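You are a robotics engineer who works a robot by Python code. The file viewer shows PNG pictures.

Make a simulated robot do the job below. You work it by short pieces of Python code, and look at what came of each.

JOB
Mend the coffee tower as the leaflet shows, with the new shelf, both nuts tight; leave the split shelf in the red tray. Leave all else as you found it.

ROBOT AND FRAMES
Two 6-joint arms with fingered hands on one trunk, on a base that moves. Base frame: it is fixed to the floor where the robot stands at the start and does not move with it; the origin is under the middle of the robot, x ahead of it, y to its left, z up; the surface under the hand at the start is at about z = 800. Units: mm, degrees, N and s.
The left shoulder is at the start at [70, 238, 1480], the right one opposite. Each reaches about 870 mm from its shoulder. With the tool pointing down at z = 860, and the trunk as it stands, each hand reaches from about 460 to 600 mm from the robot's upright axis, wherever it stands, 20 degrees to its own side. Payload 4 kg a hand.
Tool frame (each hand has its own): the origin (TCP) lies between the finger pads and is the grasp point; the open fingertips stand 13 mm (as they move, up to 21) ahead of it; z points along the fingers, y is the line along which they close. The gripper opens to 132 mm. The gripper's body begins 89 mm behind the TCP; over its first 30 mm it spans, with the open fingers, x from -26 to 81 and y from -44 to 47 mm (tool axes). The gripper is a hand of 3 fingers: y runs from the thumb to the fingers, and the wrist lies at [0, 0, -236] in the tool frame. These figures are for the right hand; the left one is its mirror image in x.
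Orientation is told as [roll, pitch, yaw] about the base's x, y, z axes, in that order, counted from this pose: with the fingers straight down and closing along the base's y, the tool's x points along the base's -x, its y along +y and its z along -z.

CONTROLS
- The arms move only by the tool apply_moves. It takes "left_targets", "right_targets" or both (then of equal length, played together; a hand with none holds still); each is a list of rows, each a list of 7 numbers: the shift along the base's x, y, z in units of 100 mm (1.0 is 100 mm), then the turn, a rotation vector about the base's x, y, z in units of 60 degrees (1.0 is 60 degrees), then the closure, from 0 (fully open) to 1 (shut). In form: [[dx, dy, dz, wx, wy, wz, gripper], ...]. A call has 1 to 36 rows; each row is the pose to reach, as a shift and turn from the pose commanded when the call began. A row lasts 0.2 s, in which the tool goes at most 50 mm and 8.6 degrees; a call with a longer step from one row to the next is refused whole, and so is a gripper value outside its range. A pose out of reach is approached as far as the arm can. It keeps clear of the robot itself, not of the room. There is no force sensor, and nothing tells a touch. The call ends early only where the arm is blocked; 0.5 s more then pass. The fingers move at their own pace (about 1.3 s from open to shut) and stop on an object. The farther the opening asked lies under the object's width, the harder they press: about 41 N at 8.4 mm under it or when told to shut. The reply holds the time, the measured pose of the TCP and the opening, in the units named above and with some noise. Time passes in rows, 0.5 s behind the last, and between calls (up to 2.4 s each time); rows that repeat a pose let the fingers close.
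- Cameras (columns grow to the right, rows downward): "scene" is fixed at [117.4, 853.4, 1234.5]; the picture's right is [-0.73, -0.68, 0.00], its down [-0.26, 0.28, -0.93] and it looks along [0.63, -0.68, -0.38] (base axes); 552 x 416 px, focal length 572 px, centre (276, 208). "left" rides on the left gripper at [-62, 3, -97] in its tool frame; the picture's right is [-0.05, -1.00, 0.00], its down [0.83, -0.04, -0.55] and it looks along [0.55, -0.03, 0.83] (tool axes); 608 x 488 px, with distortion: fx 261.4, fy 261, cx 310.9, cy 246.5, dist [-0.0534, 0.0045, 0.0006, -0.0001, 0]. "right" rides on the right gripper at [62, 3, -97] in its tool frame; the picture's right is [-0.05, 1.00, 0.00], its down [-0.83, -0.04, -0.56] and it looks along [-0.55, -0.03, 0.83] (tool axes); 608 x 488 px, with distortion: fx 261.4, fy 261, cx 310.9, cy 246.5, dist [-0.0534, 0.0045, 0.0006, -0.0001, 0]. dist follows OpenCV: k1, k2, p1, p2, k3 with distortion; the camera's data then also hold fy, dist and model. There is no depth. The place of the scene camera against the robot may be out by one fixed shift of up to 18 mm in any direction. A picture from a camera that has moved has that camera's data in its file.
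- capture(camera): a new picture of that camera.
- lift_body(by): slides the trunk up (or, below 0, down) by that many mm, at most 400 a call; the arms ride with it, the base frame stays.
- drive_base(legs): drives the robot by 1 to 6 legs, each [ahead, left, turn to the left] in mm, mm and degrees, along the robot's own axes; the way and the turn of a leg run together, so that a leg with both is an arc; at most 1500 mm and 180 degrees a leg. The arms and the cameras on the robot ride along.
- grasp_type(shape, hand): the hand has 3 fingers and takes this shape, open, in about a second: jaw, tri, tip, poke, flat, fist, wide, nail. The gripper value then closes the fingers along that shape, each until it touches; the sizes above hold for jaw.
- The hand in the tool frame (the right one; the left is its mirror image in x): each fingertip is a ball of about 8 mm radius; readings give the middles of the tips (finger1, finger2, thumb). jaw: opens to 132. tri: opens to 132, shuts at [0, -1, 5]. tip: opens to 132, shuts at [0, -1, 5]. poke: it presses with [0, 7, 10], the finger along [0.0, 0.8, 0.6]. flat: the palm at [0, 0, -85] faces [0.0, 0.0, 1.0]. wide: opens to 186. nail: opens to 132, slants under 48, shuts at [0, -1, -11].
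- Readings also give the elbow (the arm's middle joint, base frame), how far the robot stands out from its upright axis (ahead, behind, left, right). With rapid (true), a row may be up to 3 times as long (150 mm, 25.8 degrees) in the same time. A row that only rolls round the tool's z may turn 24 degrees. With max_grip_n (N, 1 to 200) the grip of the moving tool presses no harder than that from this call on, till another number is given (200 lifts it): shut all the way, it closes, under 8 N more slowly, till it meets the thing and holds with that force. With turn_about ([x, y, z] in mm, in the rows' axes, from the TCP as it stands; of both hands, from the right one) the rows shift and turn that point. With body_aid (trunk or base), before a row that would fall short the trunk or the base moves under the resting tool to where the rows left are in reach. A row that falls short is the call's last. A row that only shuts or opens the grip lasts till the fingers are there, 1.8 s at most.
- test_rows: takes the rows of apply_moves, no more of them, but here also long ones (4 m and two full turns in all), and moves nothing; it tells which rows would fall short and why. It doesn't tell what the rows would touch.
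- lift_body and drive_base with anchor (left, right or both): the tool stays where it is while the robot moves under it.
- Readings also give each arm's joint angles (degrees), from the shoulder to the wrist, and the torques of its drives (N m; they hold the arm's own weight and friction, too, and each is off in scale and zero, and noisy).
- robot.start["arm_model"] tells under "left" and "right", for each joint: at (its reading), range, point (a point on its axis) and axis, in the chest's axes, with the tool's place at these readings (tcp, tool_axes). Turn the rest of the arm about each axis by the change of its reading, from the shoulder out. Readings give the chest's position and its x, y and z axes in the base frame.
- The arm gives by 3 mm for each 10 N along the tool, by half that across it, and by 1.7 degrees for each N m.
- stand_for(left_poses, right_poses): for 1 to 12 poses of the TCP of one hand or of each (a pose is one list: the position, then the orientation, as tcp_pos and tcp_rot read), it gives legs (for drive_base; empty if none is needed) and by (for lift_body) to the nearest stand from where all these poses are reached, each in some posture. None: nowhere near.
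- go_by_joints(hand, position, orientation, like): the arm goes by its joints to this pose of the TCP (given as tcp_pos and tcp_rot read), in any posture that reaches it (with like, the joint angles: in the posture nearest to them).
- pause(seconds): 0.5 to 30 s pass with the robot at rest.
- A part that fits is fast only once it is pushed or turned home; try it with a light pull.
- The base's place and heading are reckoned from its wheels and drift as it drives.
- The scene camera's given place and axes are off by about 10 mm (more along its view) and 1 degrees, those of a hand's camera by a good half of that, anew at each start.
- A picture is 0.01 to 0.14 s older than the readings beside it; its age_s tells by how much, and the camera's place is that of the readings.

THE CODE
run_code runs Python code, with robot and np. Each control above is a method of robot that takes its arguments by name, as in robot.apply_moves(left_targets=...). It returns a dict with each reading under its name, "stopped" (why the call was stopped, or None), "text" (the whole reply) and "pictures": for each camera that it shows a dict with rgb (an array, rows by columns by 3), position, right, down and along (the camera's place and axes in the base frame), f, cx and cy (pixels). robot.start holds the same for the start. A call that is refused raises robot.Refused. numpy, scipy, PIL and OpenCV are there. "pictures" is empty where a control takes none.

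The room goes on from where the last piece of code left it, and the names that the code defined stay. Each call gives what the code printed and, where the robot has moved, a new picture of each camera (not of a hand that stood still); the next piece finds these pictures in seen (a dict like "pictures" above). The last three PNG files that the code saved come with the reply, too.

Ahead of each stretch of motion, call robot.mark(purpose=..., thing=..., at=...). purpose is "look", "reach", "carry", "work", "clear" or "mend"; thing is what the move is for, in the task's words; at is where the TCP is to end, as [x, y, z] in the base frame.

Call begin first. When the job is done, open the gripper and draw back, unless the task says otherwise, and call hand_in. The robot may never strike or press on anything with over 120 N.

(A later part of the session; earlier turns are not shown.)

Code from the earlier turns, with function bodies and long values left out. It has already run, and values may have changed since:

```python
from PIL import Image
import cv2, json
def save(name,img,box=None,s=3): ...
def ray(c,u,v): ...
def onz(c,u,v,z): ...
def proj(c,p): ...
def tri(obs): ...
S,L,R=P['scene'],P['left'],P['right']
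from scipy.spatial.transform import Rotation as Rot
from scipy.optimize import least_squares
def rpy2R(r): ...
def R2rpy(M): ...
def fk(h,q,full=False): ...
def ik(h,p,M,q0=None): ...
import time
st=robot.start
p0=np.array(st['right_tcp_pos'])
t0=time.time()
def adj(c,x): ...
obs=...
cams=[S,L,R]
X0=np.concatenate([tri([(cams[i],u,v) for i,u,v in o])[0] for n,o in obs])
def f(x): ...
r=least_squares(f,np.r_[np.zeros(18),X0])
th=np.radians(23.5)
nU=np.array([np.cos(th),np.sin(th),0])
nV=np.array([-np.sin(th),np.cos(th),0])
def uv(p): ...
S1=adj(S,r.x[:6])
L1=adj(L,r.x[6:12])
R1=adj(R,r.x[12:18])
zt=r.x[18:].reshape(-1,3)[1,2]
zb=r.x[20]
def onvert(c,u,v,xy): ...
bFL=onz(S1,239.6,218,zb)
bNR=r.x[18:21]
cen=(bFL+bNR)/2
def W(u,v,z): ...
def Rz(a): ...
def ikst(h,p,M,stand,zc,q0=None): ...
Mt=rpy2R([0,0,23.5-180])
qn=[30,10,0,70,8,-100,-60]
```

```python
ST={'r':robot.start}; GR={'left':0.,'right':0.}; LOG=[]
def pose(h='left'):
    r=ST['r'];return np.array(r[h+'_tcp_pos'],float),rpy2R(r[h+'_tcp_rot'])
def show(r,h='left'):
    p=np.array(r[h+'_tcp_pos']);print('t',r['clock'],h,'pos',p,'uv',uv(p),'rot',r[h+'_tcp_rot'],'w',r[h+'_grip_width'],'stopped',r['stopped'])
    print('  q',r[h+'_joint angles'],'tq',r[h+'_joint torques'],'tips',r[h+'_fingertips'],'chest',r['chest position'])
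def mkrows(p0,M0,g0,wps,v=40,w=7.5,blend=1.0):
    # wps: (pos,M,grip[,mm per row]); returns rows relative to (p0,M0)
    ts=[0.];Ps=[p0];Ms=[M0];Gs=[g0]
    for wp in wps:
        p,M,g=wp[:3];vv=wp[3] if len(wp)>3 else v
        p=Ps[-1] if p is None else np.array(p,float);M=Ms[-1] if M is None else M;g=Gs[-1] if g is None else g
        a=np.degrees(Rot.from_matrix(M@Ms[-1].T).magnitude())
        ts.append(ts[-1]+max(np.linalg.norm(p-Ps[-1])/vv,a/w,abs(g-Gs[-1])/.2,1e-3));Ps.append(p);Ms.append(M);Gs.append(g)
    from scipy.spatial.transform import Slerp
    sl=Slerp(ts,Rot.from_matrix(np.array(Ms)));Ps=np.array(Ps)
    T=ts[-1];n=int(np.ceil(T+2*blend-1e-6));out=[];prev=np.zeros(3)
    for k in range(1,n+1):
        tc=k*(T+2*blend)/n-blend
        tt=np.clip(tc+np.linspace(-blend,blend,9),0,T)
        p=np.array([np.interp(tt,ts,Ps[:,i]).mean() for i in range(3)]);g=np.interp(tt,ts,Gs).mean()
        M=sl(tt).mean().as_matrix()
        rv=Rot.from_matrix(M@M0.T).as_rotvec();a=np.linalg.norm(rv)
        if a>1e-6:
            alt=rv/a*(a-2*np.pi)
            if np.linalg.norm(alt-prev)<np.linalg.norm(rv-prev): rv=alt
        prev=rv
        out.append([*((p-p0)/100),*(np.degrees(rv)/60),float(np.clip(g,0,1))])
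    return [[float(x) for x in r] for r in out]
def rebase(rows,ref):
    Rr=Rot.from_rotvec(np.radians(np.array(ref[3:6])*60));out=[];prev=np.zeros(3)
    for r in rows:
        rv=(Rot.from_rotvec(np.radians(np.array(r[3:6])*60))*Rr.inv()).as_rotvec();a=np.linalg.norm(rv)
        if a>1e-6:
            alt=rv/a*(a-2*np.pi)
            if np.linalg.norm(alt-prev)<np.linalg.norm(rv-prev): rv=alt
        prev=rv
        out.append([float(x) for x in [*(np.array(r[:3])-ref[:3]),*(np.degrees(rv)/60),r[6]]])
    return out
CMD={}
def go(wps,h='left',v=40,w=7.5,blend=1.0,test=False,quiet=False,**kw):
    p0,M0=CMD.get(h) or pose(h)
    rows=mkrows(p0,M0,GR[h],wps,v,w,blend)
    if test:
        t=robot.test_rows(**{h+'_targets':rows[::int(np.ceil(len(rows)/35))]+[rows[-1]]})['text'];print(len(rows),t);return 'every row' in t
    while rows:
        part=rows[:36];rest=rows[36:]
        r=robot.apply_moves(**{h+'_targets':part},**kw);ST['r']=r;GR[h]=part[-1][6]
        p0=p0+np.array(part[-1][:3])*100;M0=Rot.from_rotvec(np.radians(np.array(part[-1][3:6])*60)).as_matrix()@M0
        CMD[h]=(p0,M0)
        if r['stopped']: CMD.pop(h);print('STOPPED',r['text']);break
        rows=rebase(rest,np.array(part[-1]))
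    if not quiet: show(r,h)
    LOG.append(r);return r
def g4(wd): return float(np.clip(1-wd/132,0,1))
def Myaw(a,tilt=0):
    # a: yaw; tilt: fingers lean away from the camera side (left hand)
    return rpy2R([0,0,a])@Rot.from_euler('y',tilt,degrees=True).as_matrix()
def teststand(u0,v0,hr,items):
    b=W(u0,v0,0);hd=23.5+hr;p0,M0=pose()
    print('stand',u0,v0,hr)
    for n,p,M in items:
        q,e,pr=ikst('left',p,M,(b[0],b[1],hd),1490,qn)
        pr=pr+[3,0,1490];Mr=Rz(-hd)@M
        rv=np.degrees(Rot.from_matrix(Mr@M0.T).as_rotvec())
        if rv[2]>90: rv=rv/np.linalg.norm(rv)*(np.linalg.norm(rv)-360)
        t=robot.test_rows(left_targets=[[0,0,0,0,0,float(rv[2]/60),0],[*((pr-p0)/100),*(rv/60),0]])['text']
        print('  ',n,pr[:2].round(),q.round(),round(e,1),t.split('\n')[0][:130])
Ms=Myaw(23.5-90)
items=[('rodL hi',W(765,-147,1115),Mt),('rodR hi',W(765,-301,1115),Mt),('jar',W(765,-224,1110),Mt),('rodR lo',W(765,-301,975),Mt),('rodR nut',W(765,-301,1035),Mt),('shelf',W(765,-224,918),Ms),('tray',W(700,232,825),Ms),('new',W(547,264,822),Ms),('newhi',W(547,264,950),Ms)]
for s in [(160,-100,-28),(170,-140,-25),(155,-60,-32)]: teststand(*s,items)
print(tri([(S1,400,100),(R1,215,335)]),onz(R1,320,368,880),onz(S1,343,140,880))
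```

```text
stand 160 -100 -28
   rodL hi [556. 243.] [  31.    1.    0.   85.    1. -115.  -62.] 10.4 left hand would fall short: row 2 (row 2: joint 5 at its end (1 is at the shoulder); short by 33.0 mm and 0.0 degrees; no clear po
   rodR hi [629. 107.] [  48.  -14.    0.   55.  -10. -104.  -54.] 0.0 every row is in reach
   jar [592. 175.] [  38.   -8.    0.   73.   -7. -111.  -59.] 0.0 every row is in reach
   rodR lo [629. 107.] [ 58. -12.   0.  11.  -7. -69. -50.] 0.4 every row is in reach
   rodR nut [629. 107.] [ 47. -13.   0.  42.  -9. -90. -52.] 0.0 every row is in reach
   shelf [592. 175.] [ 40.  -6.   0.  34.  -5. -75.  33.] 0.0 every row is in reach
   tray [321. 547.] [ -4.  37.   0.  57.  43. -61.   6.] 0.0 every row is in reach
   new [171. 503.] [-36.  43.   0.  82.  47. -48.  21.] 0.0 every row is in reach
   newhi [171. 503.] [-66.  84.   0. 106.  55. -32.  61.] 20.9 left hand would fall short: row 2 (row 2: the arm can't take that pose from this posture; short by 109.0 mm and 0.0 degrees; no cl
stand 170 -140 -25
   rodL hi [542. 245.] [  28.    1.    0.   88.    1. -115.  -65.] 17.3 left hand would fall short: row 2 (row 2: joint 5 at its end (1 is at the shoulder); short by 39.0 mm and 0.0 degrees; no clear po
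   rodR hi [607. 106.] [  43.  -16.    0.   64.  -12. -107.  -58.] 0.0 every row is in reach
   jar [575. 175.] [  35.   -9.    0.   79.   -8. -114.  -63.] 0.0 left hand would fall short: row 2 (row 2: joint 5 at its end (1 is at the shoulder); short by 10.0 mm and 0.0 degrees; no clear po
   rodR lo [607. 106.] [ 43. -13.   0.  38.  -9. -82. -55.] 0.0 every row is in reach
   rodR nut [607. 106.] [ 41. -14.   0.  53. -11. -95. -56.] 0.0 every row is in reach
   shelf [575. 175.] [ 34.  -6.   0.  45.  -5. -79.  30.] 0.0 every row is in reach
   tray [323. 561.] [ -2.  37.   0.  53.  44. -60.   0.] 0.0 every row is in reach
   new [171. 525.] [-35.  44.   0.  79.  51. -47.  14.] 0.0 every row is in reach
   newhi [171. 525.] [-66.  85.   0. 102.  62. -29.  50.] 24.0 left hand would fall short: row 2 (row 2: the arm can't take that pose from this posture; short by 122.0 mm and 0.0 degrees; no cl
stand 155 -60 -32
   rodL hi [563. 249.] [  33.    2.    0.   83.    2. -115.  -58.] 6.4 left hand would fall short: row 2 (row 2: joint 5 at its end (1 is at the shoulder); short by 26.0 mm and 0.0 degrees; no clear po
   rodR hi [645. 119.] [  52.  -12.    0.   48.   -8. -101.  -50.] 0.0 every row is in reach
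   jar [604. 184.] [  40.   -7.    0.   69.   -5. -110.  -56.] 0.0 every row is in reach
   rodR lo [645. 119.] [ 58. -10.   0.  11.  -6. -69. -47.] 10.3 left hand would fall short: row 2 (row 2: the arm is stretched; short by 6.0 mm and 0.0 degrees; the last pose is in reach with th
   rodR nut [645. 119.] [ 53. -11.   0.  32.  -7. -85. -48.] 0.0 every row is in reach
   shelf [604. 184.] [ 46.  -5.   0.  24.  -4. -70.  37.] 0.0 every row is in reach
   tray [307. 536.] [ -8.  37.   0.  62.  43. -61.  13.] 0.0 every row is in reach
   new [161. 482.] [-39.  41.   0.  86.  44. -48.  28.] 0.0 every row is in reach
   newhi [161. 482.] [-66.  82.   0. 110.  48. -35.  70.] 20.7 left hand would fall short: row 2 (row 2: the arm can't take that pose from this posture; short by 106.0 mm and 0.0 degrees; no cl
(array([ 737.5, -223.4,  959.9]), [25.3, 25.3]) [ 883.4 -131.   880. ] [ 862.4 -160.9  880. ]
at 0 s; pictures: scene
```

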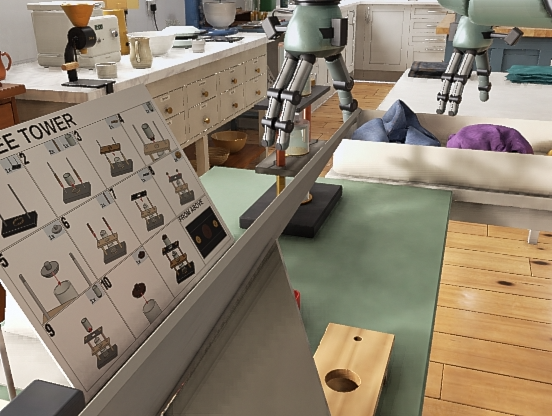

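```python
robot.mark(purpose='reach',thing='water jar on the coffee tower',at=[470,290,1110])
wp=[([535,302,1070],Myaw(-137,12),0)]
if go(wp,test=True):
    r=go(wp)
    P1=r['pictures'];print(P1.keys())
    save('a.png',P1['left']['rgb'],None,2)
    save('b.png',P1['scene']['rgb'],(220,20,400,260),5)
```

```text
21 every row is in reach
left fingertips at the last pose, as now bent (base frame): [[576.0, 240.0, 1064.0], [593.0, 256.0, 1069.0], [482.0, 357.0, 1067.0]]
t 5.3 left pos [ 532.7  302.5 1072.1] uv [ 609.1   65.  1072.1] rot [-0.2, 11.6, -136.9] w 131.8 stopped None
  q [18.9, 5.7, 0.0, 98.5, -2.6, -108.7, -49.4] tq [12.33, 1.29, 1.02, 6.78, -0.11, 0.04, -0.02] tips [[-12.0, 73.8, 5.6], [11.3, 73.4, 5.1], [0.7, -74.4, 3.7]] chest [3.1, 0.7, 1480.0]
dict_keys([])
Traceback (most recent call last):
  File "code8", line 7, in <module>
    save('a.png',P1['left']['rgb'],None,2)
                 ~~^^^^^^^^
KeyError: 'left'
at 5 s; pictures: scene, left
```

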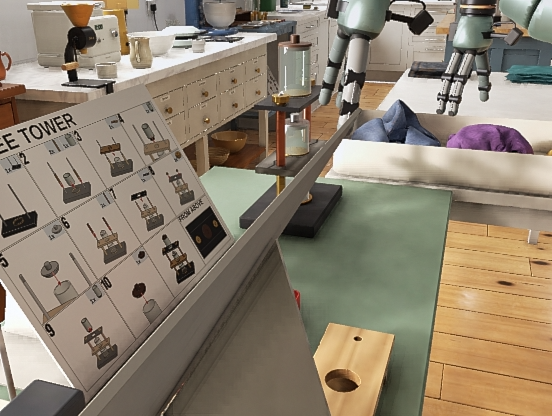

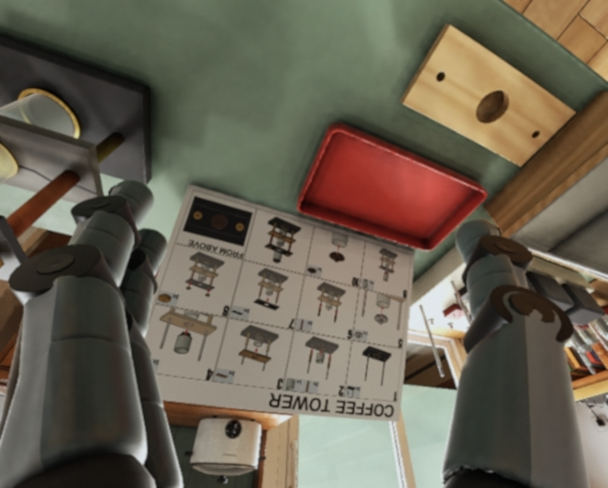

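```python
def cap(cam,n=1):
    cs=[robot.capture(camera=cam)['pictures'][cam] for i in range(n)]
    c=dict(cs[-1]);c['rgb']=np.mean([x['rgb'] for x in cs],0).round().astype(np.uint8)
    for k in('position','right','down','along'): c[k]=np.mean([x[k] for x in cs],0)
    return c
Sa=cap('scene',6);La=cap('left',4)
save('a.png',Sa['rgb'],(230,20,370,250),6)
save('b.png',La['rgb'][::-1,::-1].copy(),(0,50,608,488),2.5)
src=np.float32([[-62,150],[146,85],[234,243],[91,410]])
H=cv2.getPerspectiveTransform(src,np.float32([[0,0],[1500,0],[1500,1100],[0,1100]]))
Image.fromarray(cv2.warpPerspective(Sa['rgb'],H,(1500,1100),flags=cv2.INTER_CUBIC)).save('c.png')
```

```text
at 5 s; pictures: a.png, b.png, c.png
```

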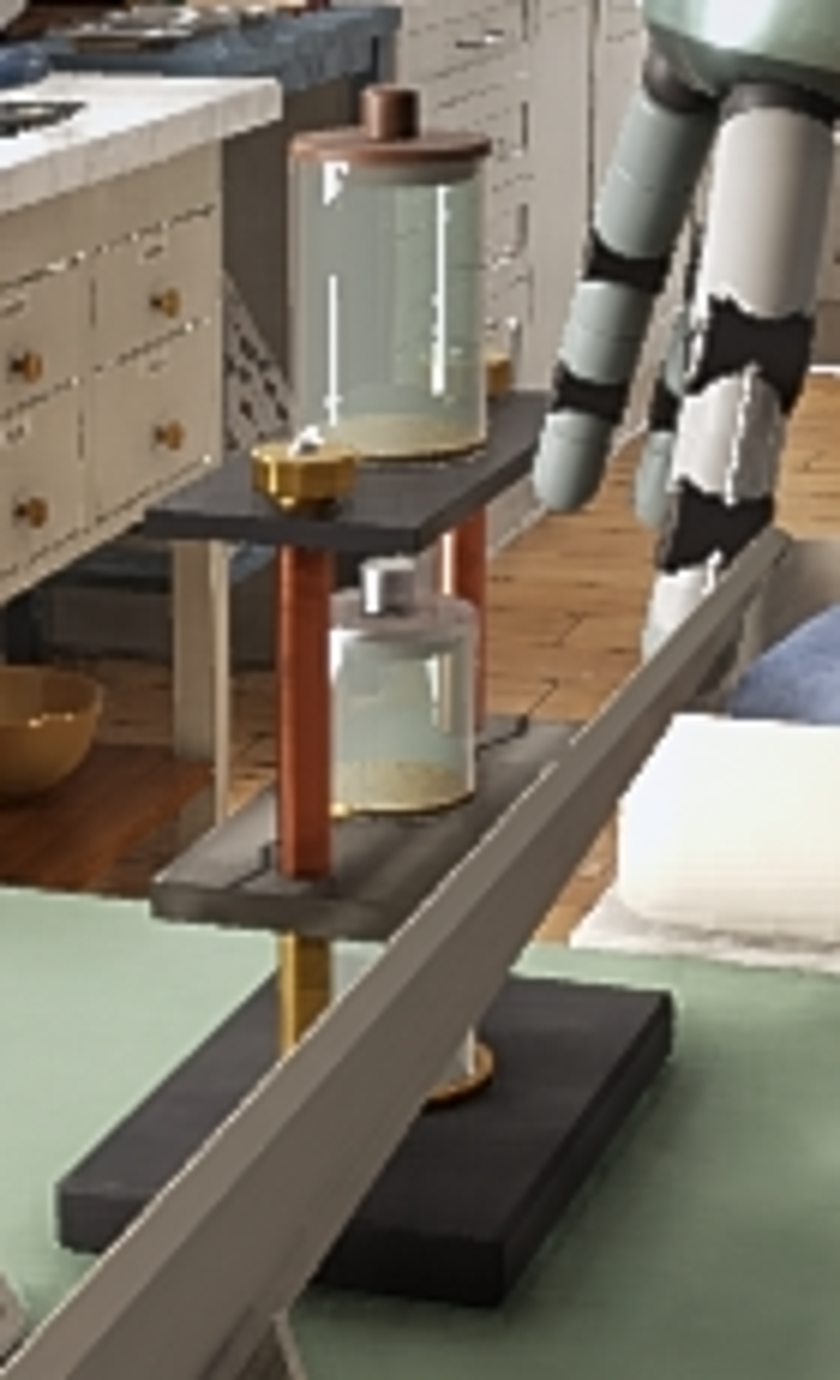

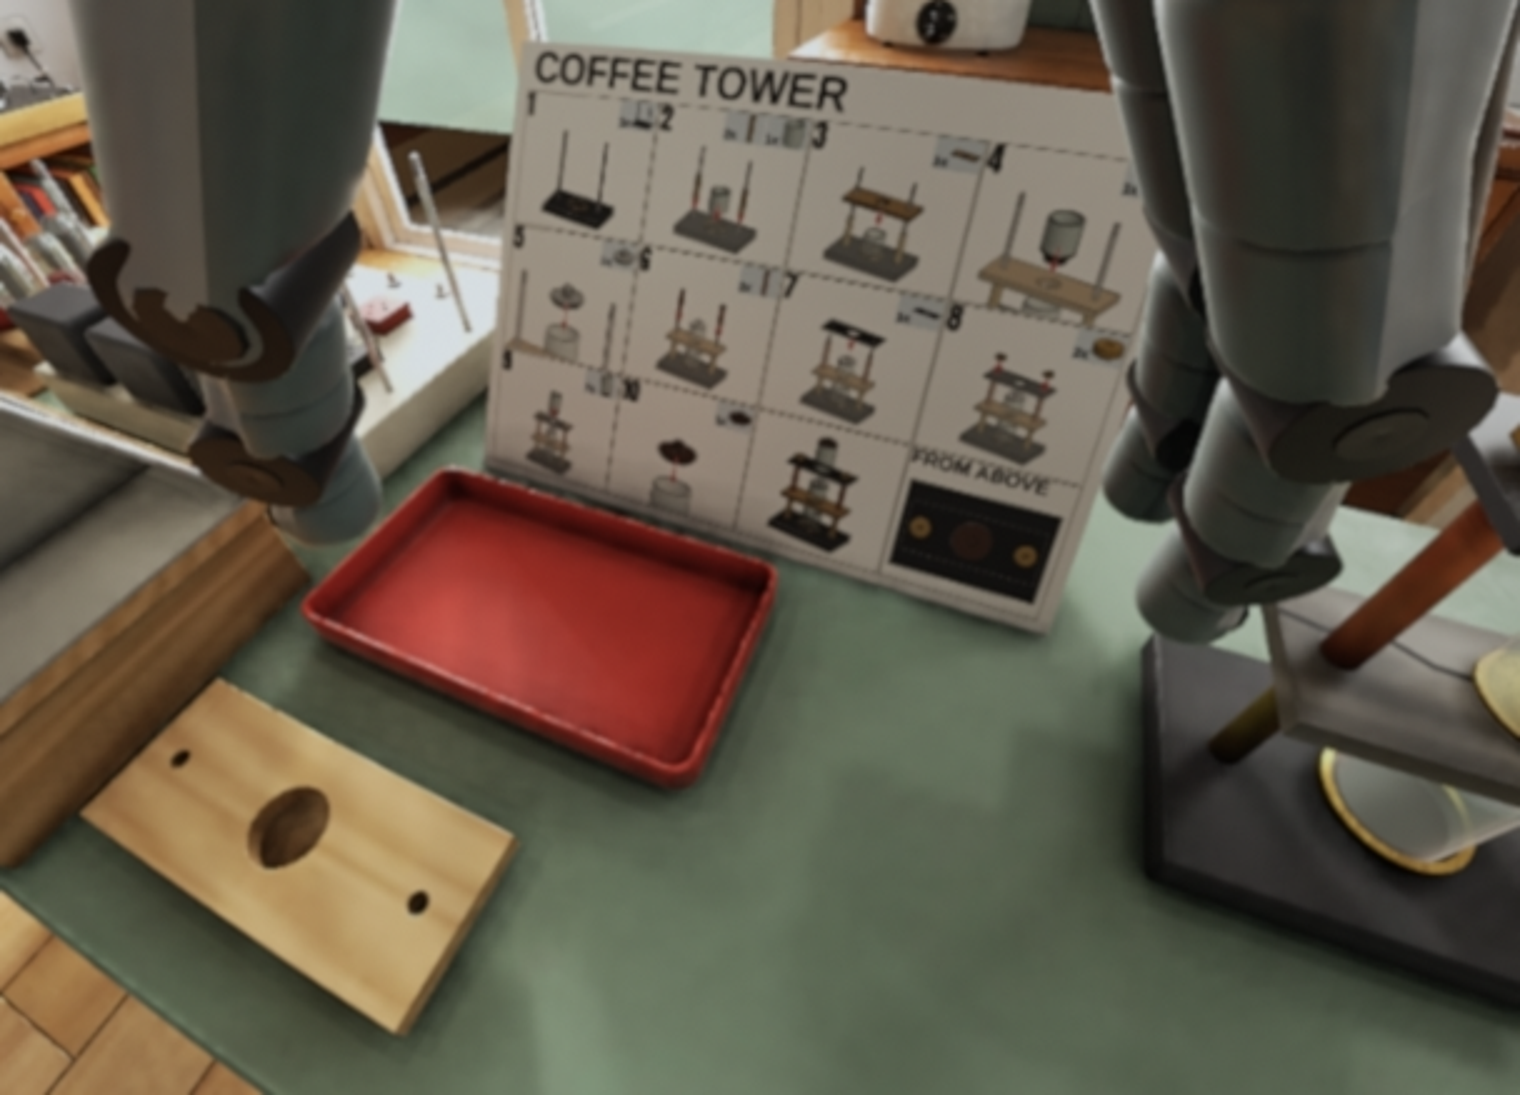

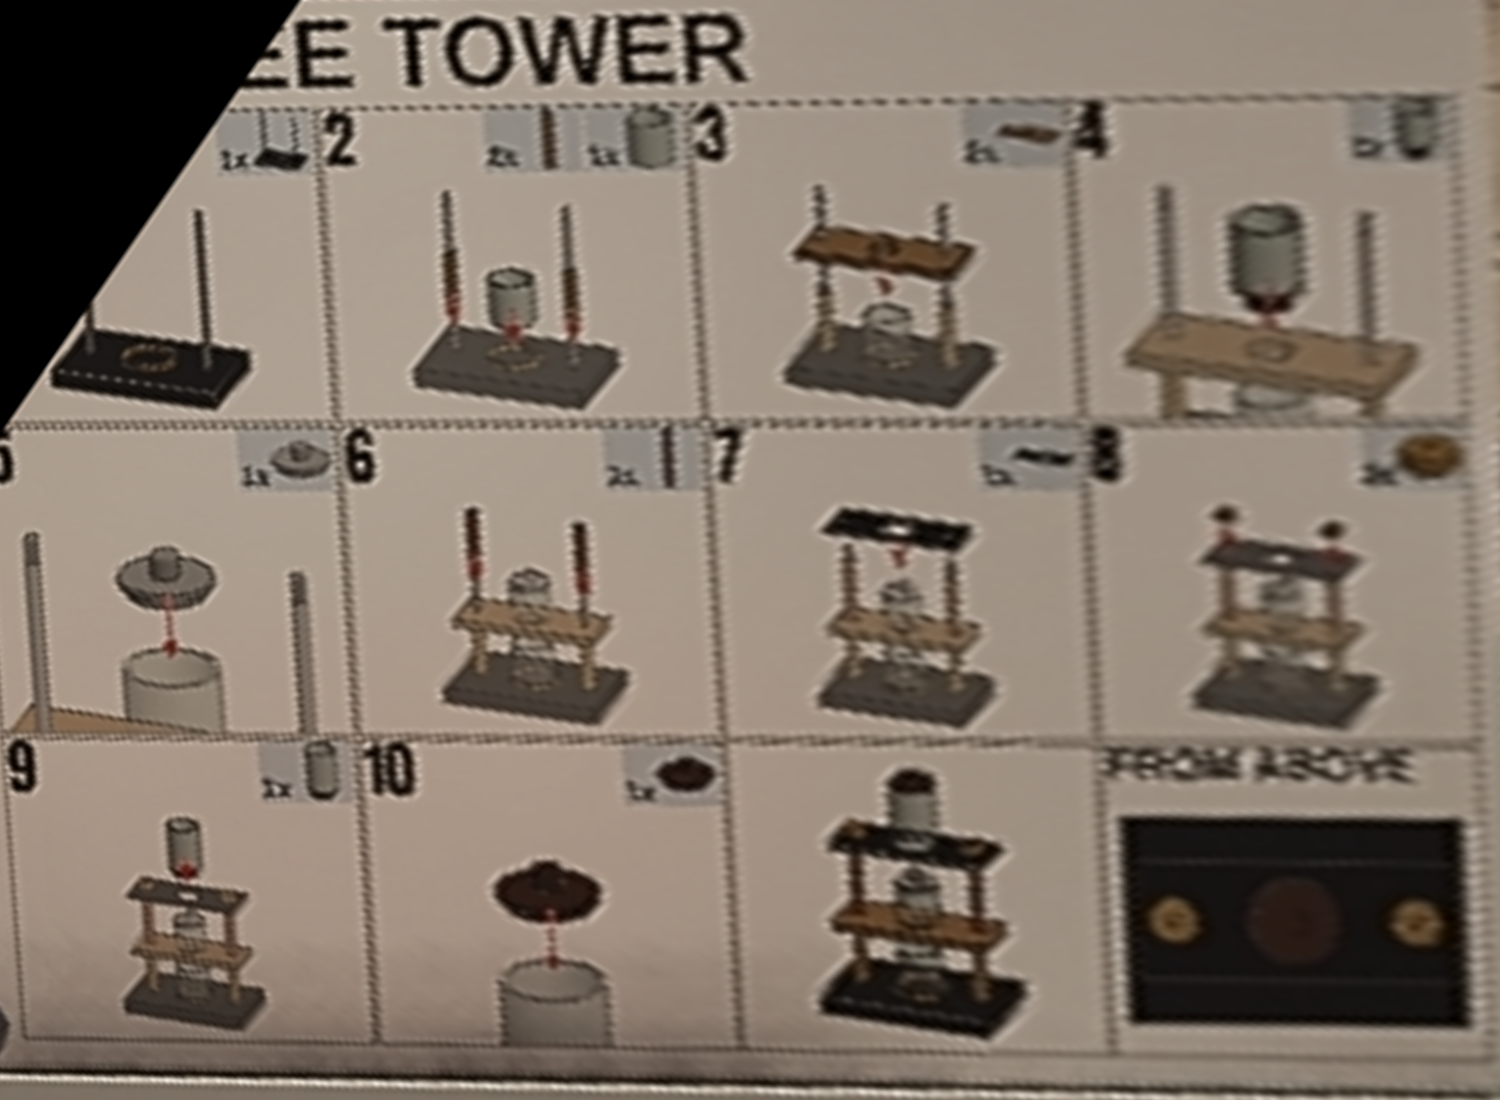

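```python
def fb(x,y): return (607-(x/2.5-.3), 487-(y/2.5-.3+50))
def sc(x,y): return (230+x/6-.42,20+y/6-.42)
obs=[('bNR',[(0,*sc(672,992)),(2,387,278.5)]),('tNR',[(0,451.5,191),(2,243,180)]),('tFR',[(0,213,166),(2,387.5,396)]),
('bNLb',[(0,*sc(500,1306)),(1,450,23),(3,*fb(1147,885))]),('s1',[(0,330,323),(1,245,205),(3,*fb(515,835))]),('s2',[(0,394,335),(1,271,255),(3,*fb(400,1034))]),('h1',[(0,358,339),(1,243.5,237.5),(3,*fb(418,902))]),('h2',[(0,343,380),(1,197.5,253),(3,*fb(289,827))]),
('leafR',[(0,234,243),(3,*fb(1047,632))]),('bFL',[(0,*sc(57,1185)),(3,*fb(1155,640))]),('shNL',[(0,*sc(385,908)),(3,*fb(1296,716))]),('leafL',[(1,17,97),(3,*fb(486,466))])]
cams=[S,L,R,La]
def adjh(c,x):
    # offsets in the camera's own axes
    B=np.stack([c['right'],c['down'],c['along']],1);return adj(c,np.r_[B@x[:3],B@x[3:6]])
def cs_(x): return [adj(S,x[:6]),adjh(L,x[6:12]),adjh(R,x[12:18]),adjh(La,x[6:12])]
X0=np.concatenate([tri([(cams[i],u,v) for i,u,v in o])[0] for n,o in obs])
def f(x):
    cs=cs_(x);X=x[18:].reshape(-1,3);r=[]
    for (n,o),p in zip(obs,X):
        for i,u,v in o: r+=list((proj(cs[i],p)[0]-[u,v])/.8)
    r+=list(x[:3]/12)+list(x[3:6]/.8)
    for i in(1,2): r+=list(x[6*i:6*i+3]/4)+list(x[6*i+3:6*i+6]/.5)
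    r+=[(X[1,2]-X[2,2])/1,(X[1,2]-X[3,2])/1]+[(X[4,2]-X[j,2])/1 for j in(5,6,7)]
    return np.array(r)
r=least_squares(f,np.r_[np.zeros(18),X0],loss='soft_l1');print(r.cost,r.x[:18].reshape(3,6))
for (n,o),p in zip(obs,r.x[18:].reshape(-1,3)): print(n,p,uv(p))
S1,L1,R1,La1=cs_(r.x);X=r.x[18:].reshape(-1,3)
cen=(X[0]+X[9])/2;print('cen',uv(cen))
for n,x,y in [('h3',180,758),('s3',221,680),('s4',80,812)]: print(n,uv(onz(La1,*fb(x,y),X[4,2])))
print('rodL base',uv(onz(La1,*fb(1226,750),X[0,2])))
for n,x,y,dv in [('shelf top',305,868,77),('plate top',305,500,77),('nut top',304,455,77),('rod top',308,432,77),('jar bot',390,438,0),('lid top',390,140,0),('knob top',390,90,0),('cup lid',390,608,0),('cup knob',390,565,0),('cup bot',390,788,0)]:
    print(n,uv(onvert(S1,*sc(x,y),(cen+dv*nV)[:2])))
```

```text
23.62431845548158 [[-9.2 21.6  1.8  0.8  0.1 -0.1]
 [ 0.2  5.2  2.9 -0.2  0.2  0.2]
 [ 2.5  3.8  2.1  1.1 -0.1  0.3]]
bNR [758.4 -26.5 818.2] [ 684.9 -326.7  818.2]
tNR [ 607.8 -209.3  799.1] [ 473.9 -434.3  799.1]
tFR [1115.1   17.   799.2] [1029.4 -429.1  799.2]
bNLb [680.2 166.8 799.1] [ 690.3 -118.3  799.1]
s1 [471.  389.7 828.9] [587.3 169.6 828.9]
s2 [397.  356.8 828.6] [506.4 168.9 828.6]
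h1 [424.1 395.  829.3] [546.4 193.1 829.3]
h2 [392.5 466.3 829.5] [545.9 271.1 829.5]
leafR [772.8 272.2 798.5] [817.3 -58.5 798.5]
bFL [804.1 224.  820. ] [ 826.7 -115.2  820. ]
shNL [716.8 175.1 916.5] [ 727.2 -125.3  916.5]
leafL [594.5 662.  801.4] [809.2 370.1 801.4]
cen [ 755.8 -220.9  819.1]
h3 [545.7 352.3 828.9]
s3 [586.  371.6 828.9]
s4 [504.9 374.7 828.9]
rodL base [ 767.  -150.8  818.2]
shelf top [ 758.  -143.2  920.1]
plate top [ 757.5 -143.4 1028.4]
nut top [ 757.7 -143.3 1041. ]
rod top [ 756.6 -143.7 1047.4]
jar bot [ 757.  -220.6 1031. ]
lid top [ 757.4 -220.4 1117.3]
knob top [ 757.4 -220.4 1131.3]
cup lid [ 756.8 -220.6  979.2]
cup knob [ 756.8 -220.6  992.5]
cup bot [ 756.5 -220.7  922. ]
at 5 s; pictures: none, as the robot has not moved
```

```python
def go2(wl,wr,v=40,w=7.5,test=False,**kw):
    a=CMD.get('left') or pose('left');b=CMD.get('right') or pose('right')
    rl=mkrows(*a,GR['left'],wl,v,w);rr=mkrows(*b,GR['right'],wr,v,w)
    n=max(len(rl),len(rr));rl+=[rl[-1]]*(n-len(rl));rr+=[rr[-1]]*(n-len(rr))
    if test:
        t=robot.test_rows(left_targets=rl,right_targets=rr)['text'];print(n,t);return 'every row' in t
    r=robot.apply_moves(left_targets=rl,right_targets=rr,**kw);ST['r']=r
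    for h,(p0,M0),row in (('left',a,rl[-1]),('right',b,rr[-1])):
        GR[h]=row[6];CMD[h]=(p0+np.array(row[:3])*100,Rot.from_rotvec(np.radians(np.array(row[3:6])*60)).as_matrix()@M0)
        show(r,h)
    if r['stopped']: CMD.clear();print(r['text'])
    return r
wl=[([470,250,1120],Myaw(-198,27),0)];wr=[([470,-215,1085],Myaw(52,-25),0)]
if go2(wl,wr,test=True):
    robot.mark(purpose='reach',thing='water jar on the coffee tower',at=[470,250,1120])
    r=go2(wl,wr)
    Lb=cap('left',3);Rb=cap('right',3)
    save('a.png',Lb['rgb'][::-1,::-1].copy(),(150,50,480,420),4)
    save('b.png',Rb['rgb'][::-1,::-1].copy(),None,2)
    print(Lb['position'],pose()[0]+pose()[1]@[-62,3,-97])
```

```text
11 right hand would fall short: row 2, 3, 4, 5, 6, 7, 8, 9, 10, 11 (row 2: the arm would meet the robot's body; short by 9.0 mm and 3.0 degrees; another posture of the arm reaches the last pose; with body_aid the robot looks for a place from which the rows are in reach)
left fingertips at the last pose, as now bent (base frame): [[437.0, 182.0, 1111.0], [458.0, 175.0, 1122.0], [493.0, 320.0, 1118.0]]
right fingertips at the last pose, as now bent (base frame): [[405.0, -177.0, 1075.0], [418.0, -160.0, 1086.0], [529.0, -261.0, 1082.0]]
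at 5 s; pictures: scene
```

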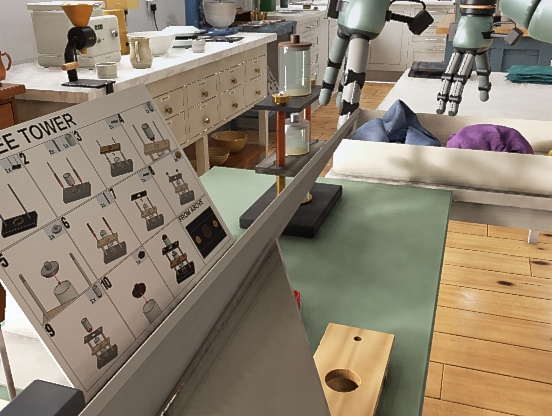

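```python
wr=[([560,-180,1040],Myaw(15,-8),0),([490,-215,1085],Myaw(52,-25),0)]
if go2(wl,wr,test=True):
    robot.mark(purpose='reach',thing='water jar on the coffee tower',at=[470,250,1120])
    r=go2(wl,wr)
    Lb=cap('left',3);Rb=cap('right',3)
    save('a.png',Lb['rgb'][::-1,::-1].copy(),(150,50,480,420),4)
    save('b.png',Rb['rgb'][::-1,::-1].copy(),None,2)
    print(Lb['position'],pose()[0]+pose()[1]@[-62,3,-97])
    print(robot.capture(camera='left')['text'])
```

```text
11 every row is in reach
left fingertips at the last pose, as now bent (base frame): [[437.0, 182.0, 1111.0], [458.0, 175.0, 1122.0], [493.0, 320.0, 1118.0]]
right fingertips at the last pose, as now bent (base frame): [[425.0, -177.0, 1075.0], [438.0, -160.0, 1086.0], [549.0, -261.0, 1082.0]]
t 8.4 left pos [ 468.2  250.1 1121.6] uv [ 529.1   42.7 1121.6] rot [-0.2, 26.7, 162.3] w 131.8 stopped None
  q [-0.8, 17.1, 0.0, 128.2, 23.2, -98.8, -94.1] tq [8.09, 2.84, 1.03, 6.3, 0.09, 0.28, -0.02] tips [[-12.0, 73.8, 5.6], [11.3, 73.4, 5.1], [0.7, -74.4, 3.7]] chest [1.7, -0.1, 1479.5]
t 8.4 right pos [ 489.8 -214.5 1085.6] uv [ 363.6 -392.  1085.6] rot [0.2, -25.2, 52.0] w 131.9 stopped None
  q [6.7, 14.8, 0.0, 112.7, 34.9, -99.9, -129.5] tq [8.24, 2.64, -0.02, 6.33, 0.28, 0.24, 0.09] tips [[11.9, 74.8, 4.8], [-12.3, 74.4, 5.4], [0.0, -75.3, 3.3]] chest [1.7, -0.1, 1479.5]
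[ 371.7  277.9 1179.5] [ 372.9  277.  1180.4]
taken
at 8 s; pictures: scene, right, left, a.png, b.png
```

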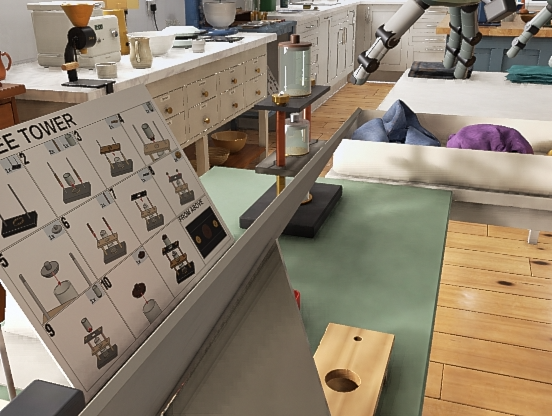

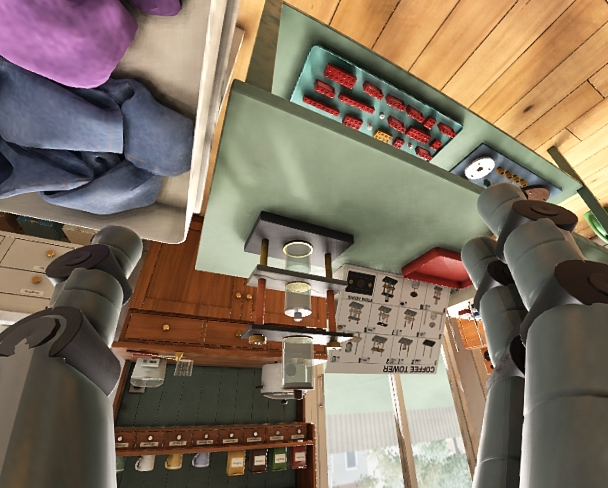

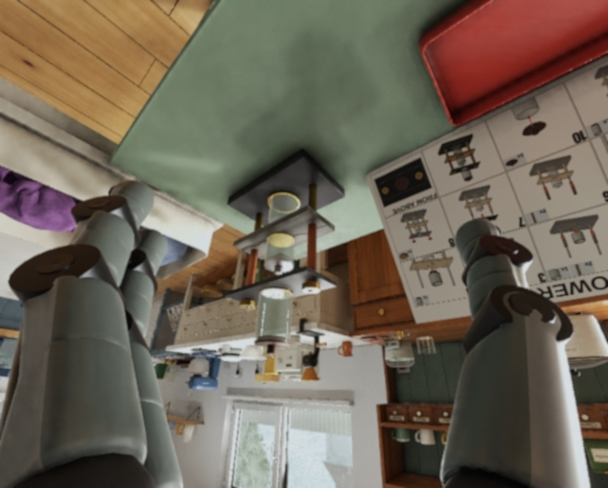

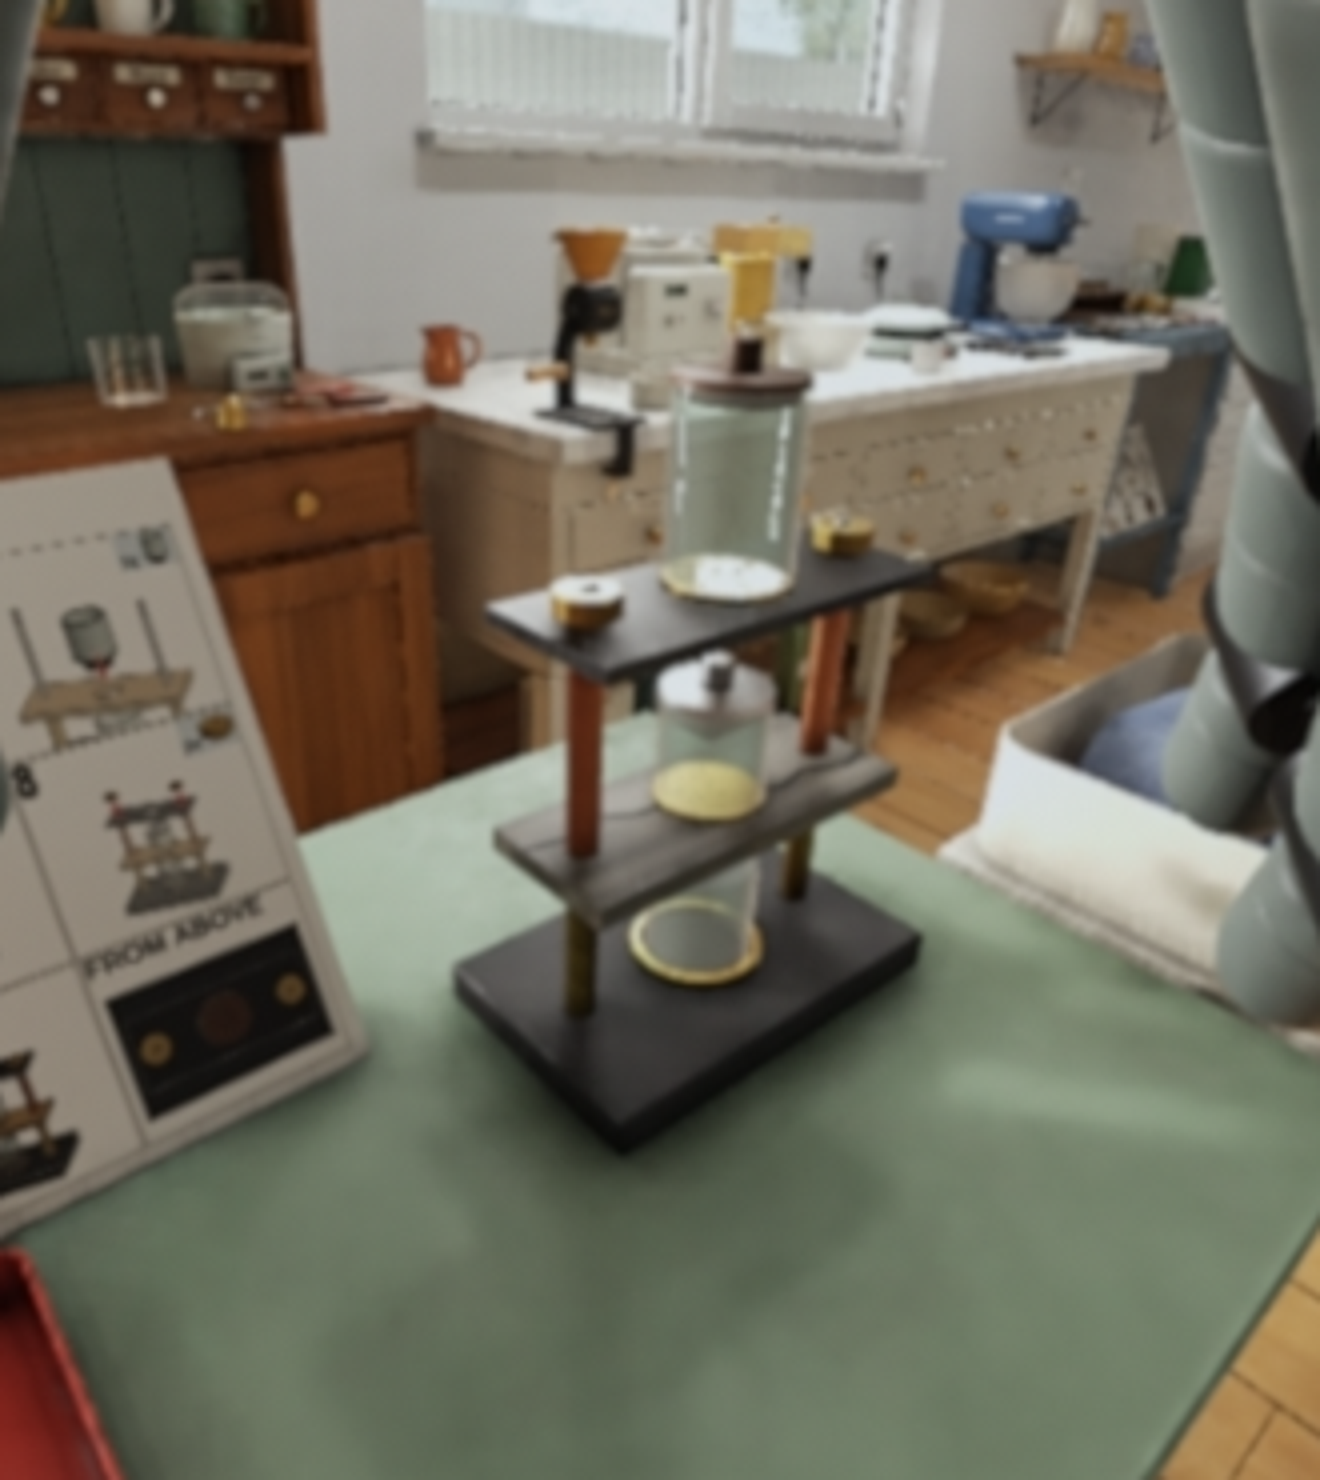

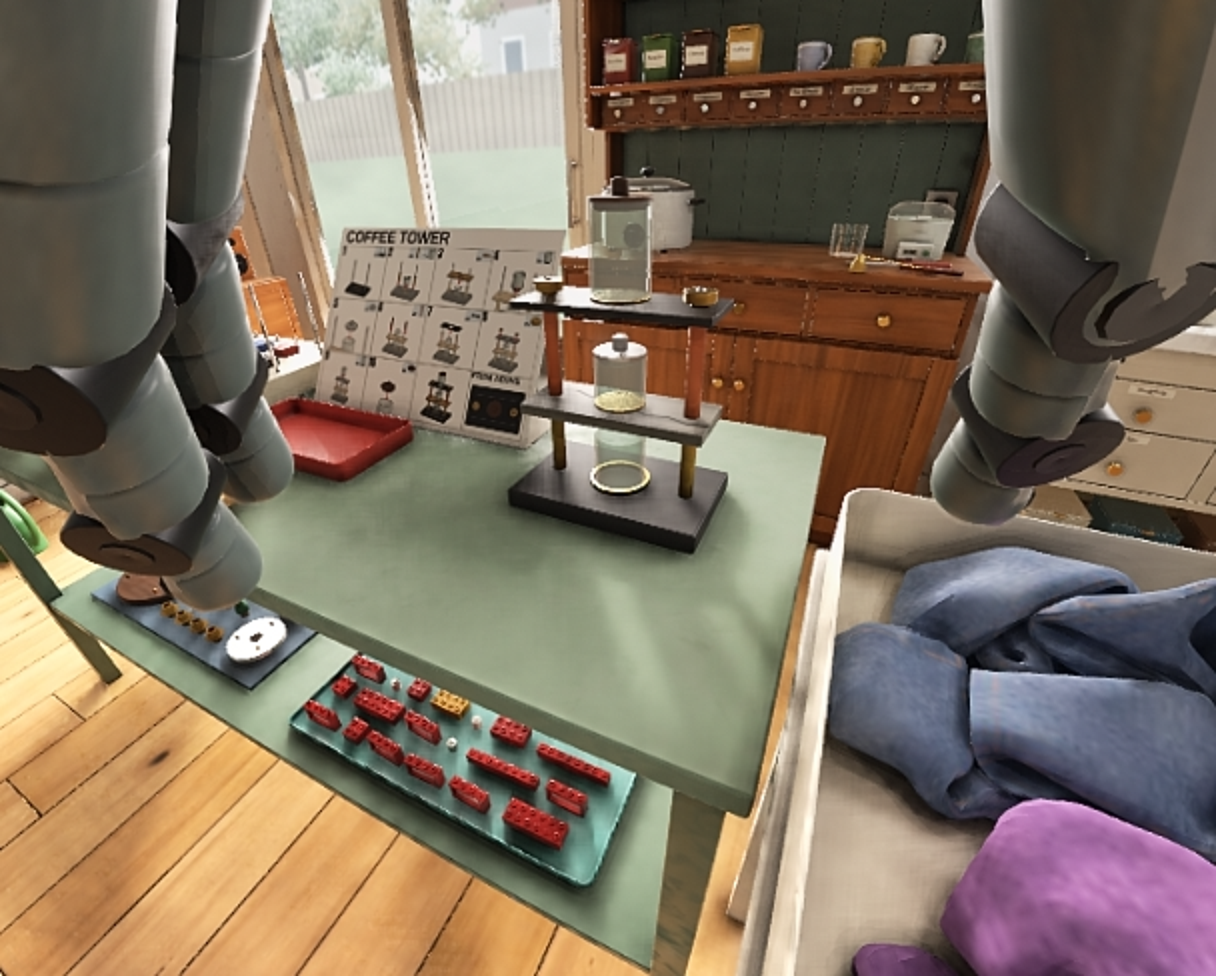

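```python
def fl(x,y,x0=0,y0=0,s=1): return (607-(x0+(x+.5)/s-.5),487-(y0+(y+.5)/s-.5))
a=lambda x,y:fl(x,y,150,50,4); b=lambda x,y:fl(x,y,0,0,2)
for n,pa,pb in [('nutL',(588,588),(547,279)),('nutR',(843,522),(700,290)),('knob',(748,338),(619,179)),('bNL',(625,1128),(509,490)),('bNR',(922,936),(695,538)),('plNL',(608,668),(510,301)),('plNR',(930,566),(714,317)),('ring',(696,941),(620,477))]:
    p,e=tri([(Lb,*a(*pa)),(Rb,*b(*pb))]);print(n,p,uv(p),e)
for z in (100,150,200): print(uv(onz(Rb,*b(655,950),z)),uv(onz(Rb,*b(55,600),z)))
print(uv(onz(Rb,*b(118,680),0)))
```

```text
nutL [ 756.3  169.9 1042.7] [ 761.3 -145.8 1042.7] [8.2, 8.2]
nutR [ 821.9   22.9 1042.1] [ 762.9 -306.8 1042.1] [7.7, 7.7]
knob [ 789.5   95.  1132.2] [ 762.  -227.7 1132.2] [8.3, 8.3]
bNL [678.7 170.2 819.6] [ 690.2 -114.6  819.6] [8.3, 8.3]
bNR [770.2 -33.5 816.4] [ 693.  -337.8  816.4] [8.1, 8.1]
plNL [ 711.7  174.3 1027.6] [ 722.2 -124.  1027.6] [7.9, 7.9]
plNR [ 797.2  -13.3 1027. ] [ 725.8 -330.  1027. ] [8.8, 8.8]
ring [788.   96.3 824.4] [ 761.  -225.9  824.4] [8.3, 8.3]
[ 569.3 -376.4  100. ] [ 534.9 1542.8  100. ]
[ 555.3 -379.3  150. ] [ 522.6 1448.3  150. ]
[ 541.4 -382.3  200. ] [ 510.3 1353.8  200. ]
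[ 488.9 1156.6    0. ]
at 8 s; pictures: none, as the robot has not moved
```

```python
robot.mark(purpose='reach',thing='water jar on the coffee tower',at=[638,165,1121])
r=robot.drive_base(legs=[[170,-86,0]]);ST['r']=r;CMD.clear();show(r);show(r,'right');print(r['robot x, y, heading'])
Lc=cap('left',4);Rc=cap('right',4)
def up(c): return c['rgb'][::-1,::-1].copy()
save('a.png',up(Lc),(190,80,490,440),4)
save('b.png',up(Rc),(190,60,450,360),4)
```

```text
t 10.6 left pos [ 641.1  162.3 1119.8] uv [ 652.6 -106.8 1119.8] rot [-0.1, 26.7, 162.0] w 131.8 stopped None
  q [-0.8, 17.0, 0.0, 128.3, 23.2, -98.8, -94.0] tq [7.9, 3.89, 0.87, 6.23, 0.23, 0.33, 0.02] tips [[-12.0, 73.8, 5.6], [11.3, 73.4, 5.1], [0.7, -74.4, 3.7]] chest [176.0, -86.5, 1478.5]
t 10.6 right pos [ 660.7 -304.5 1084.8] uv [ 484.5 -542.7 1084.8] rot [0.1, -25.1, 51.9] w 131.9 stopped None
  q [6.6, 14.7, 0.0, 112.9, 34.6, -99.9, -129.6] tq [8.34, 2.52, -0.08, 6.55, 0.27, 0.24, 0.11] tips [[11.9, 74.8, 4.8], [-12.3, 74.4, 5.4], [0.0, -75.3, 3.3]] chest [176.0, -86.5, 1478.5]
[170.4, -87.3, -0.3]
at 11 s; pictures: scene, right, left, a.png, b.png
```

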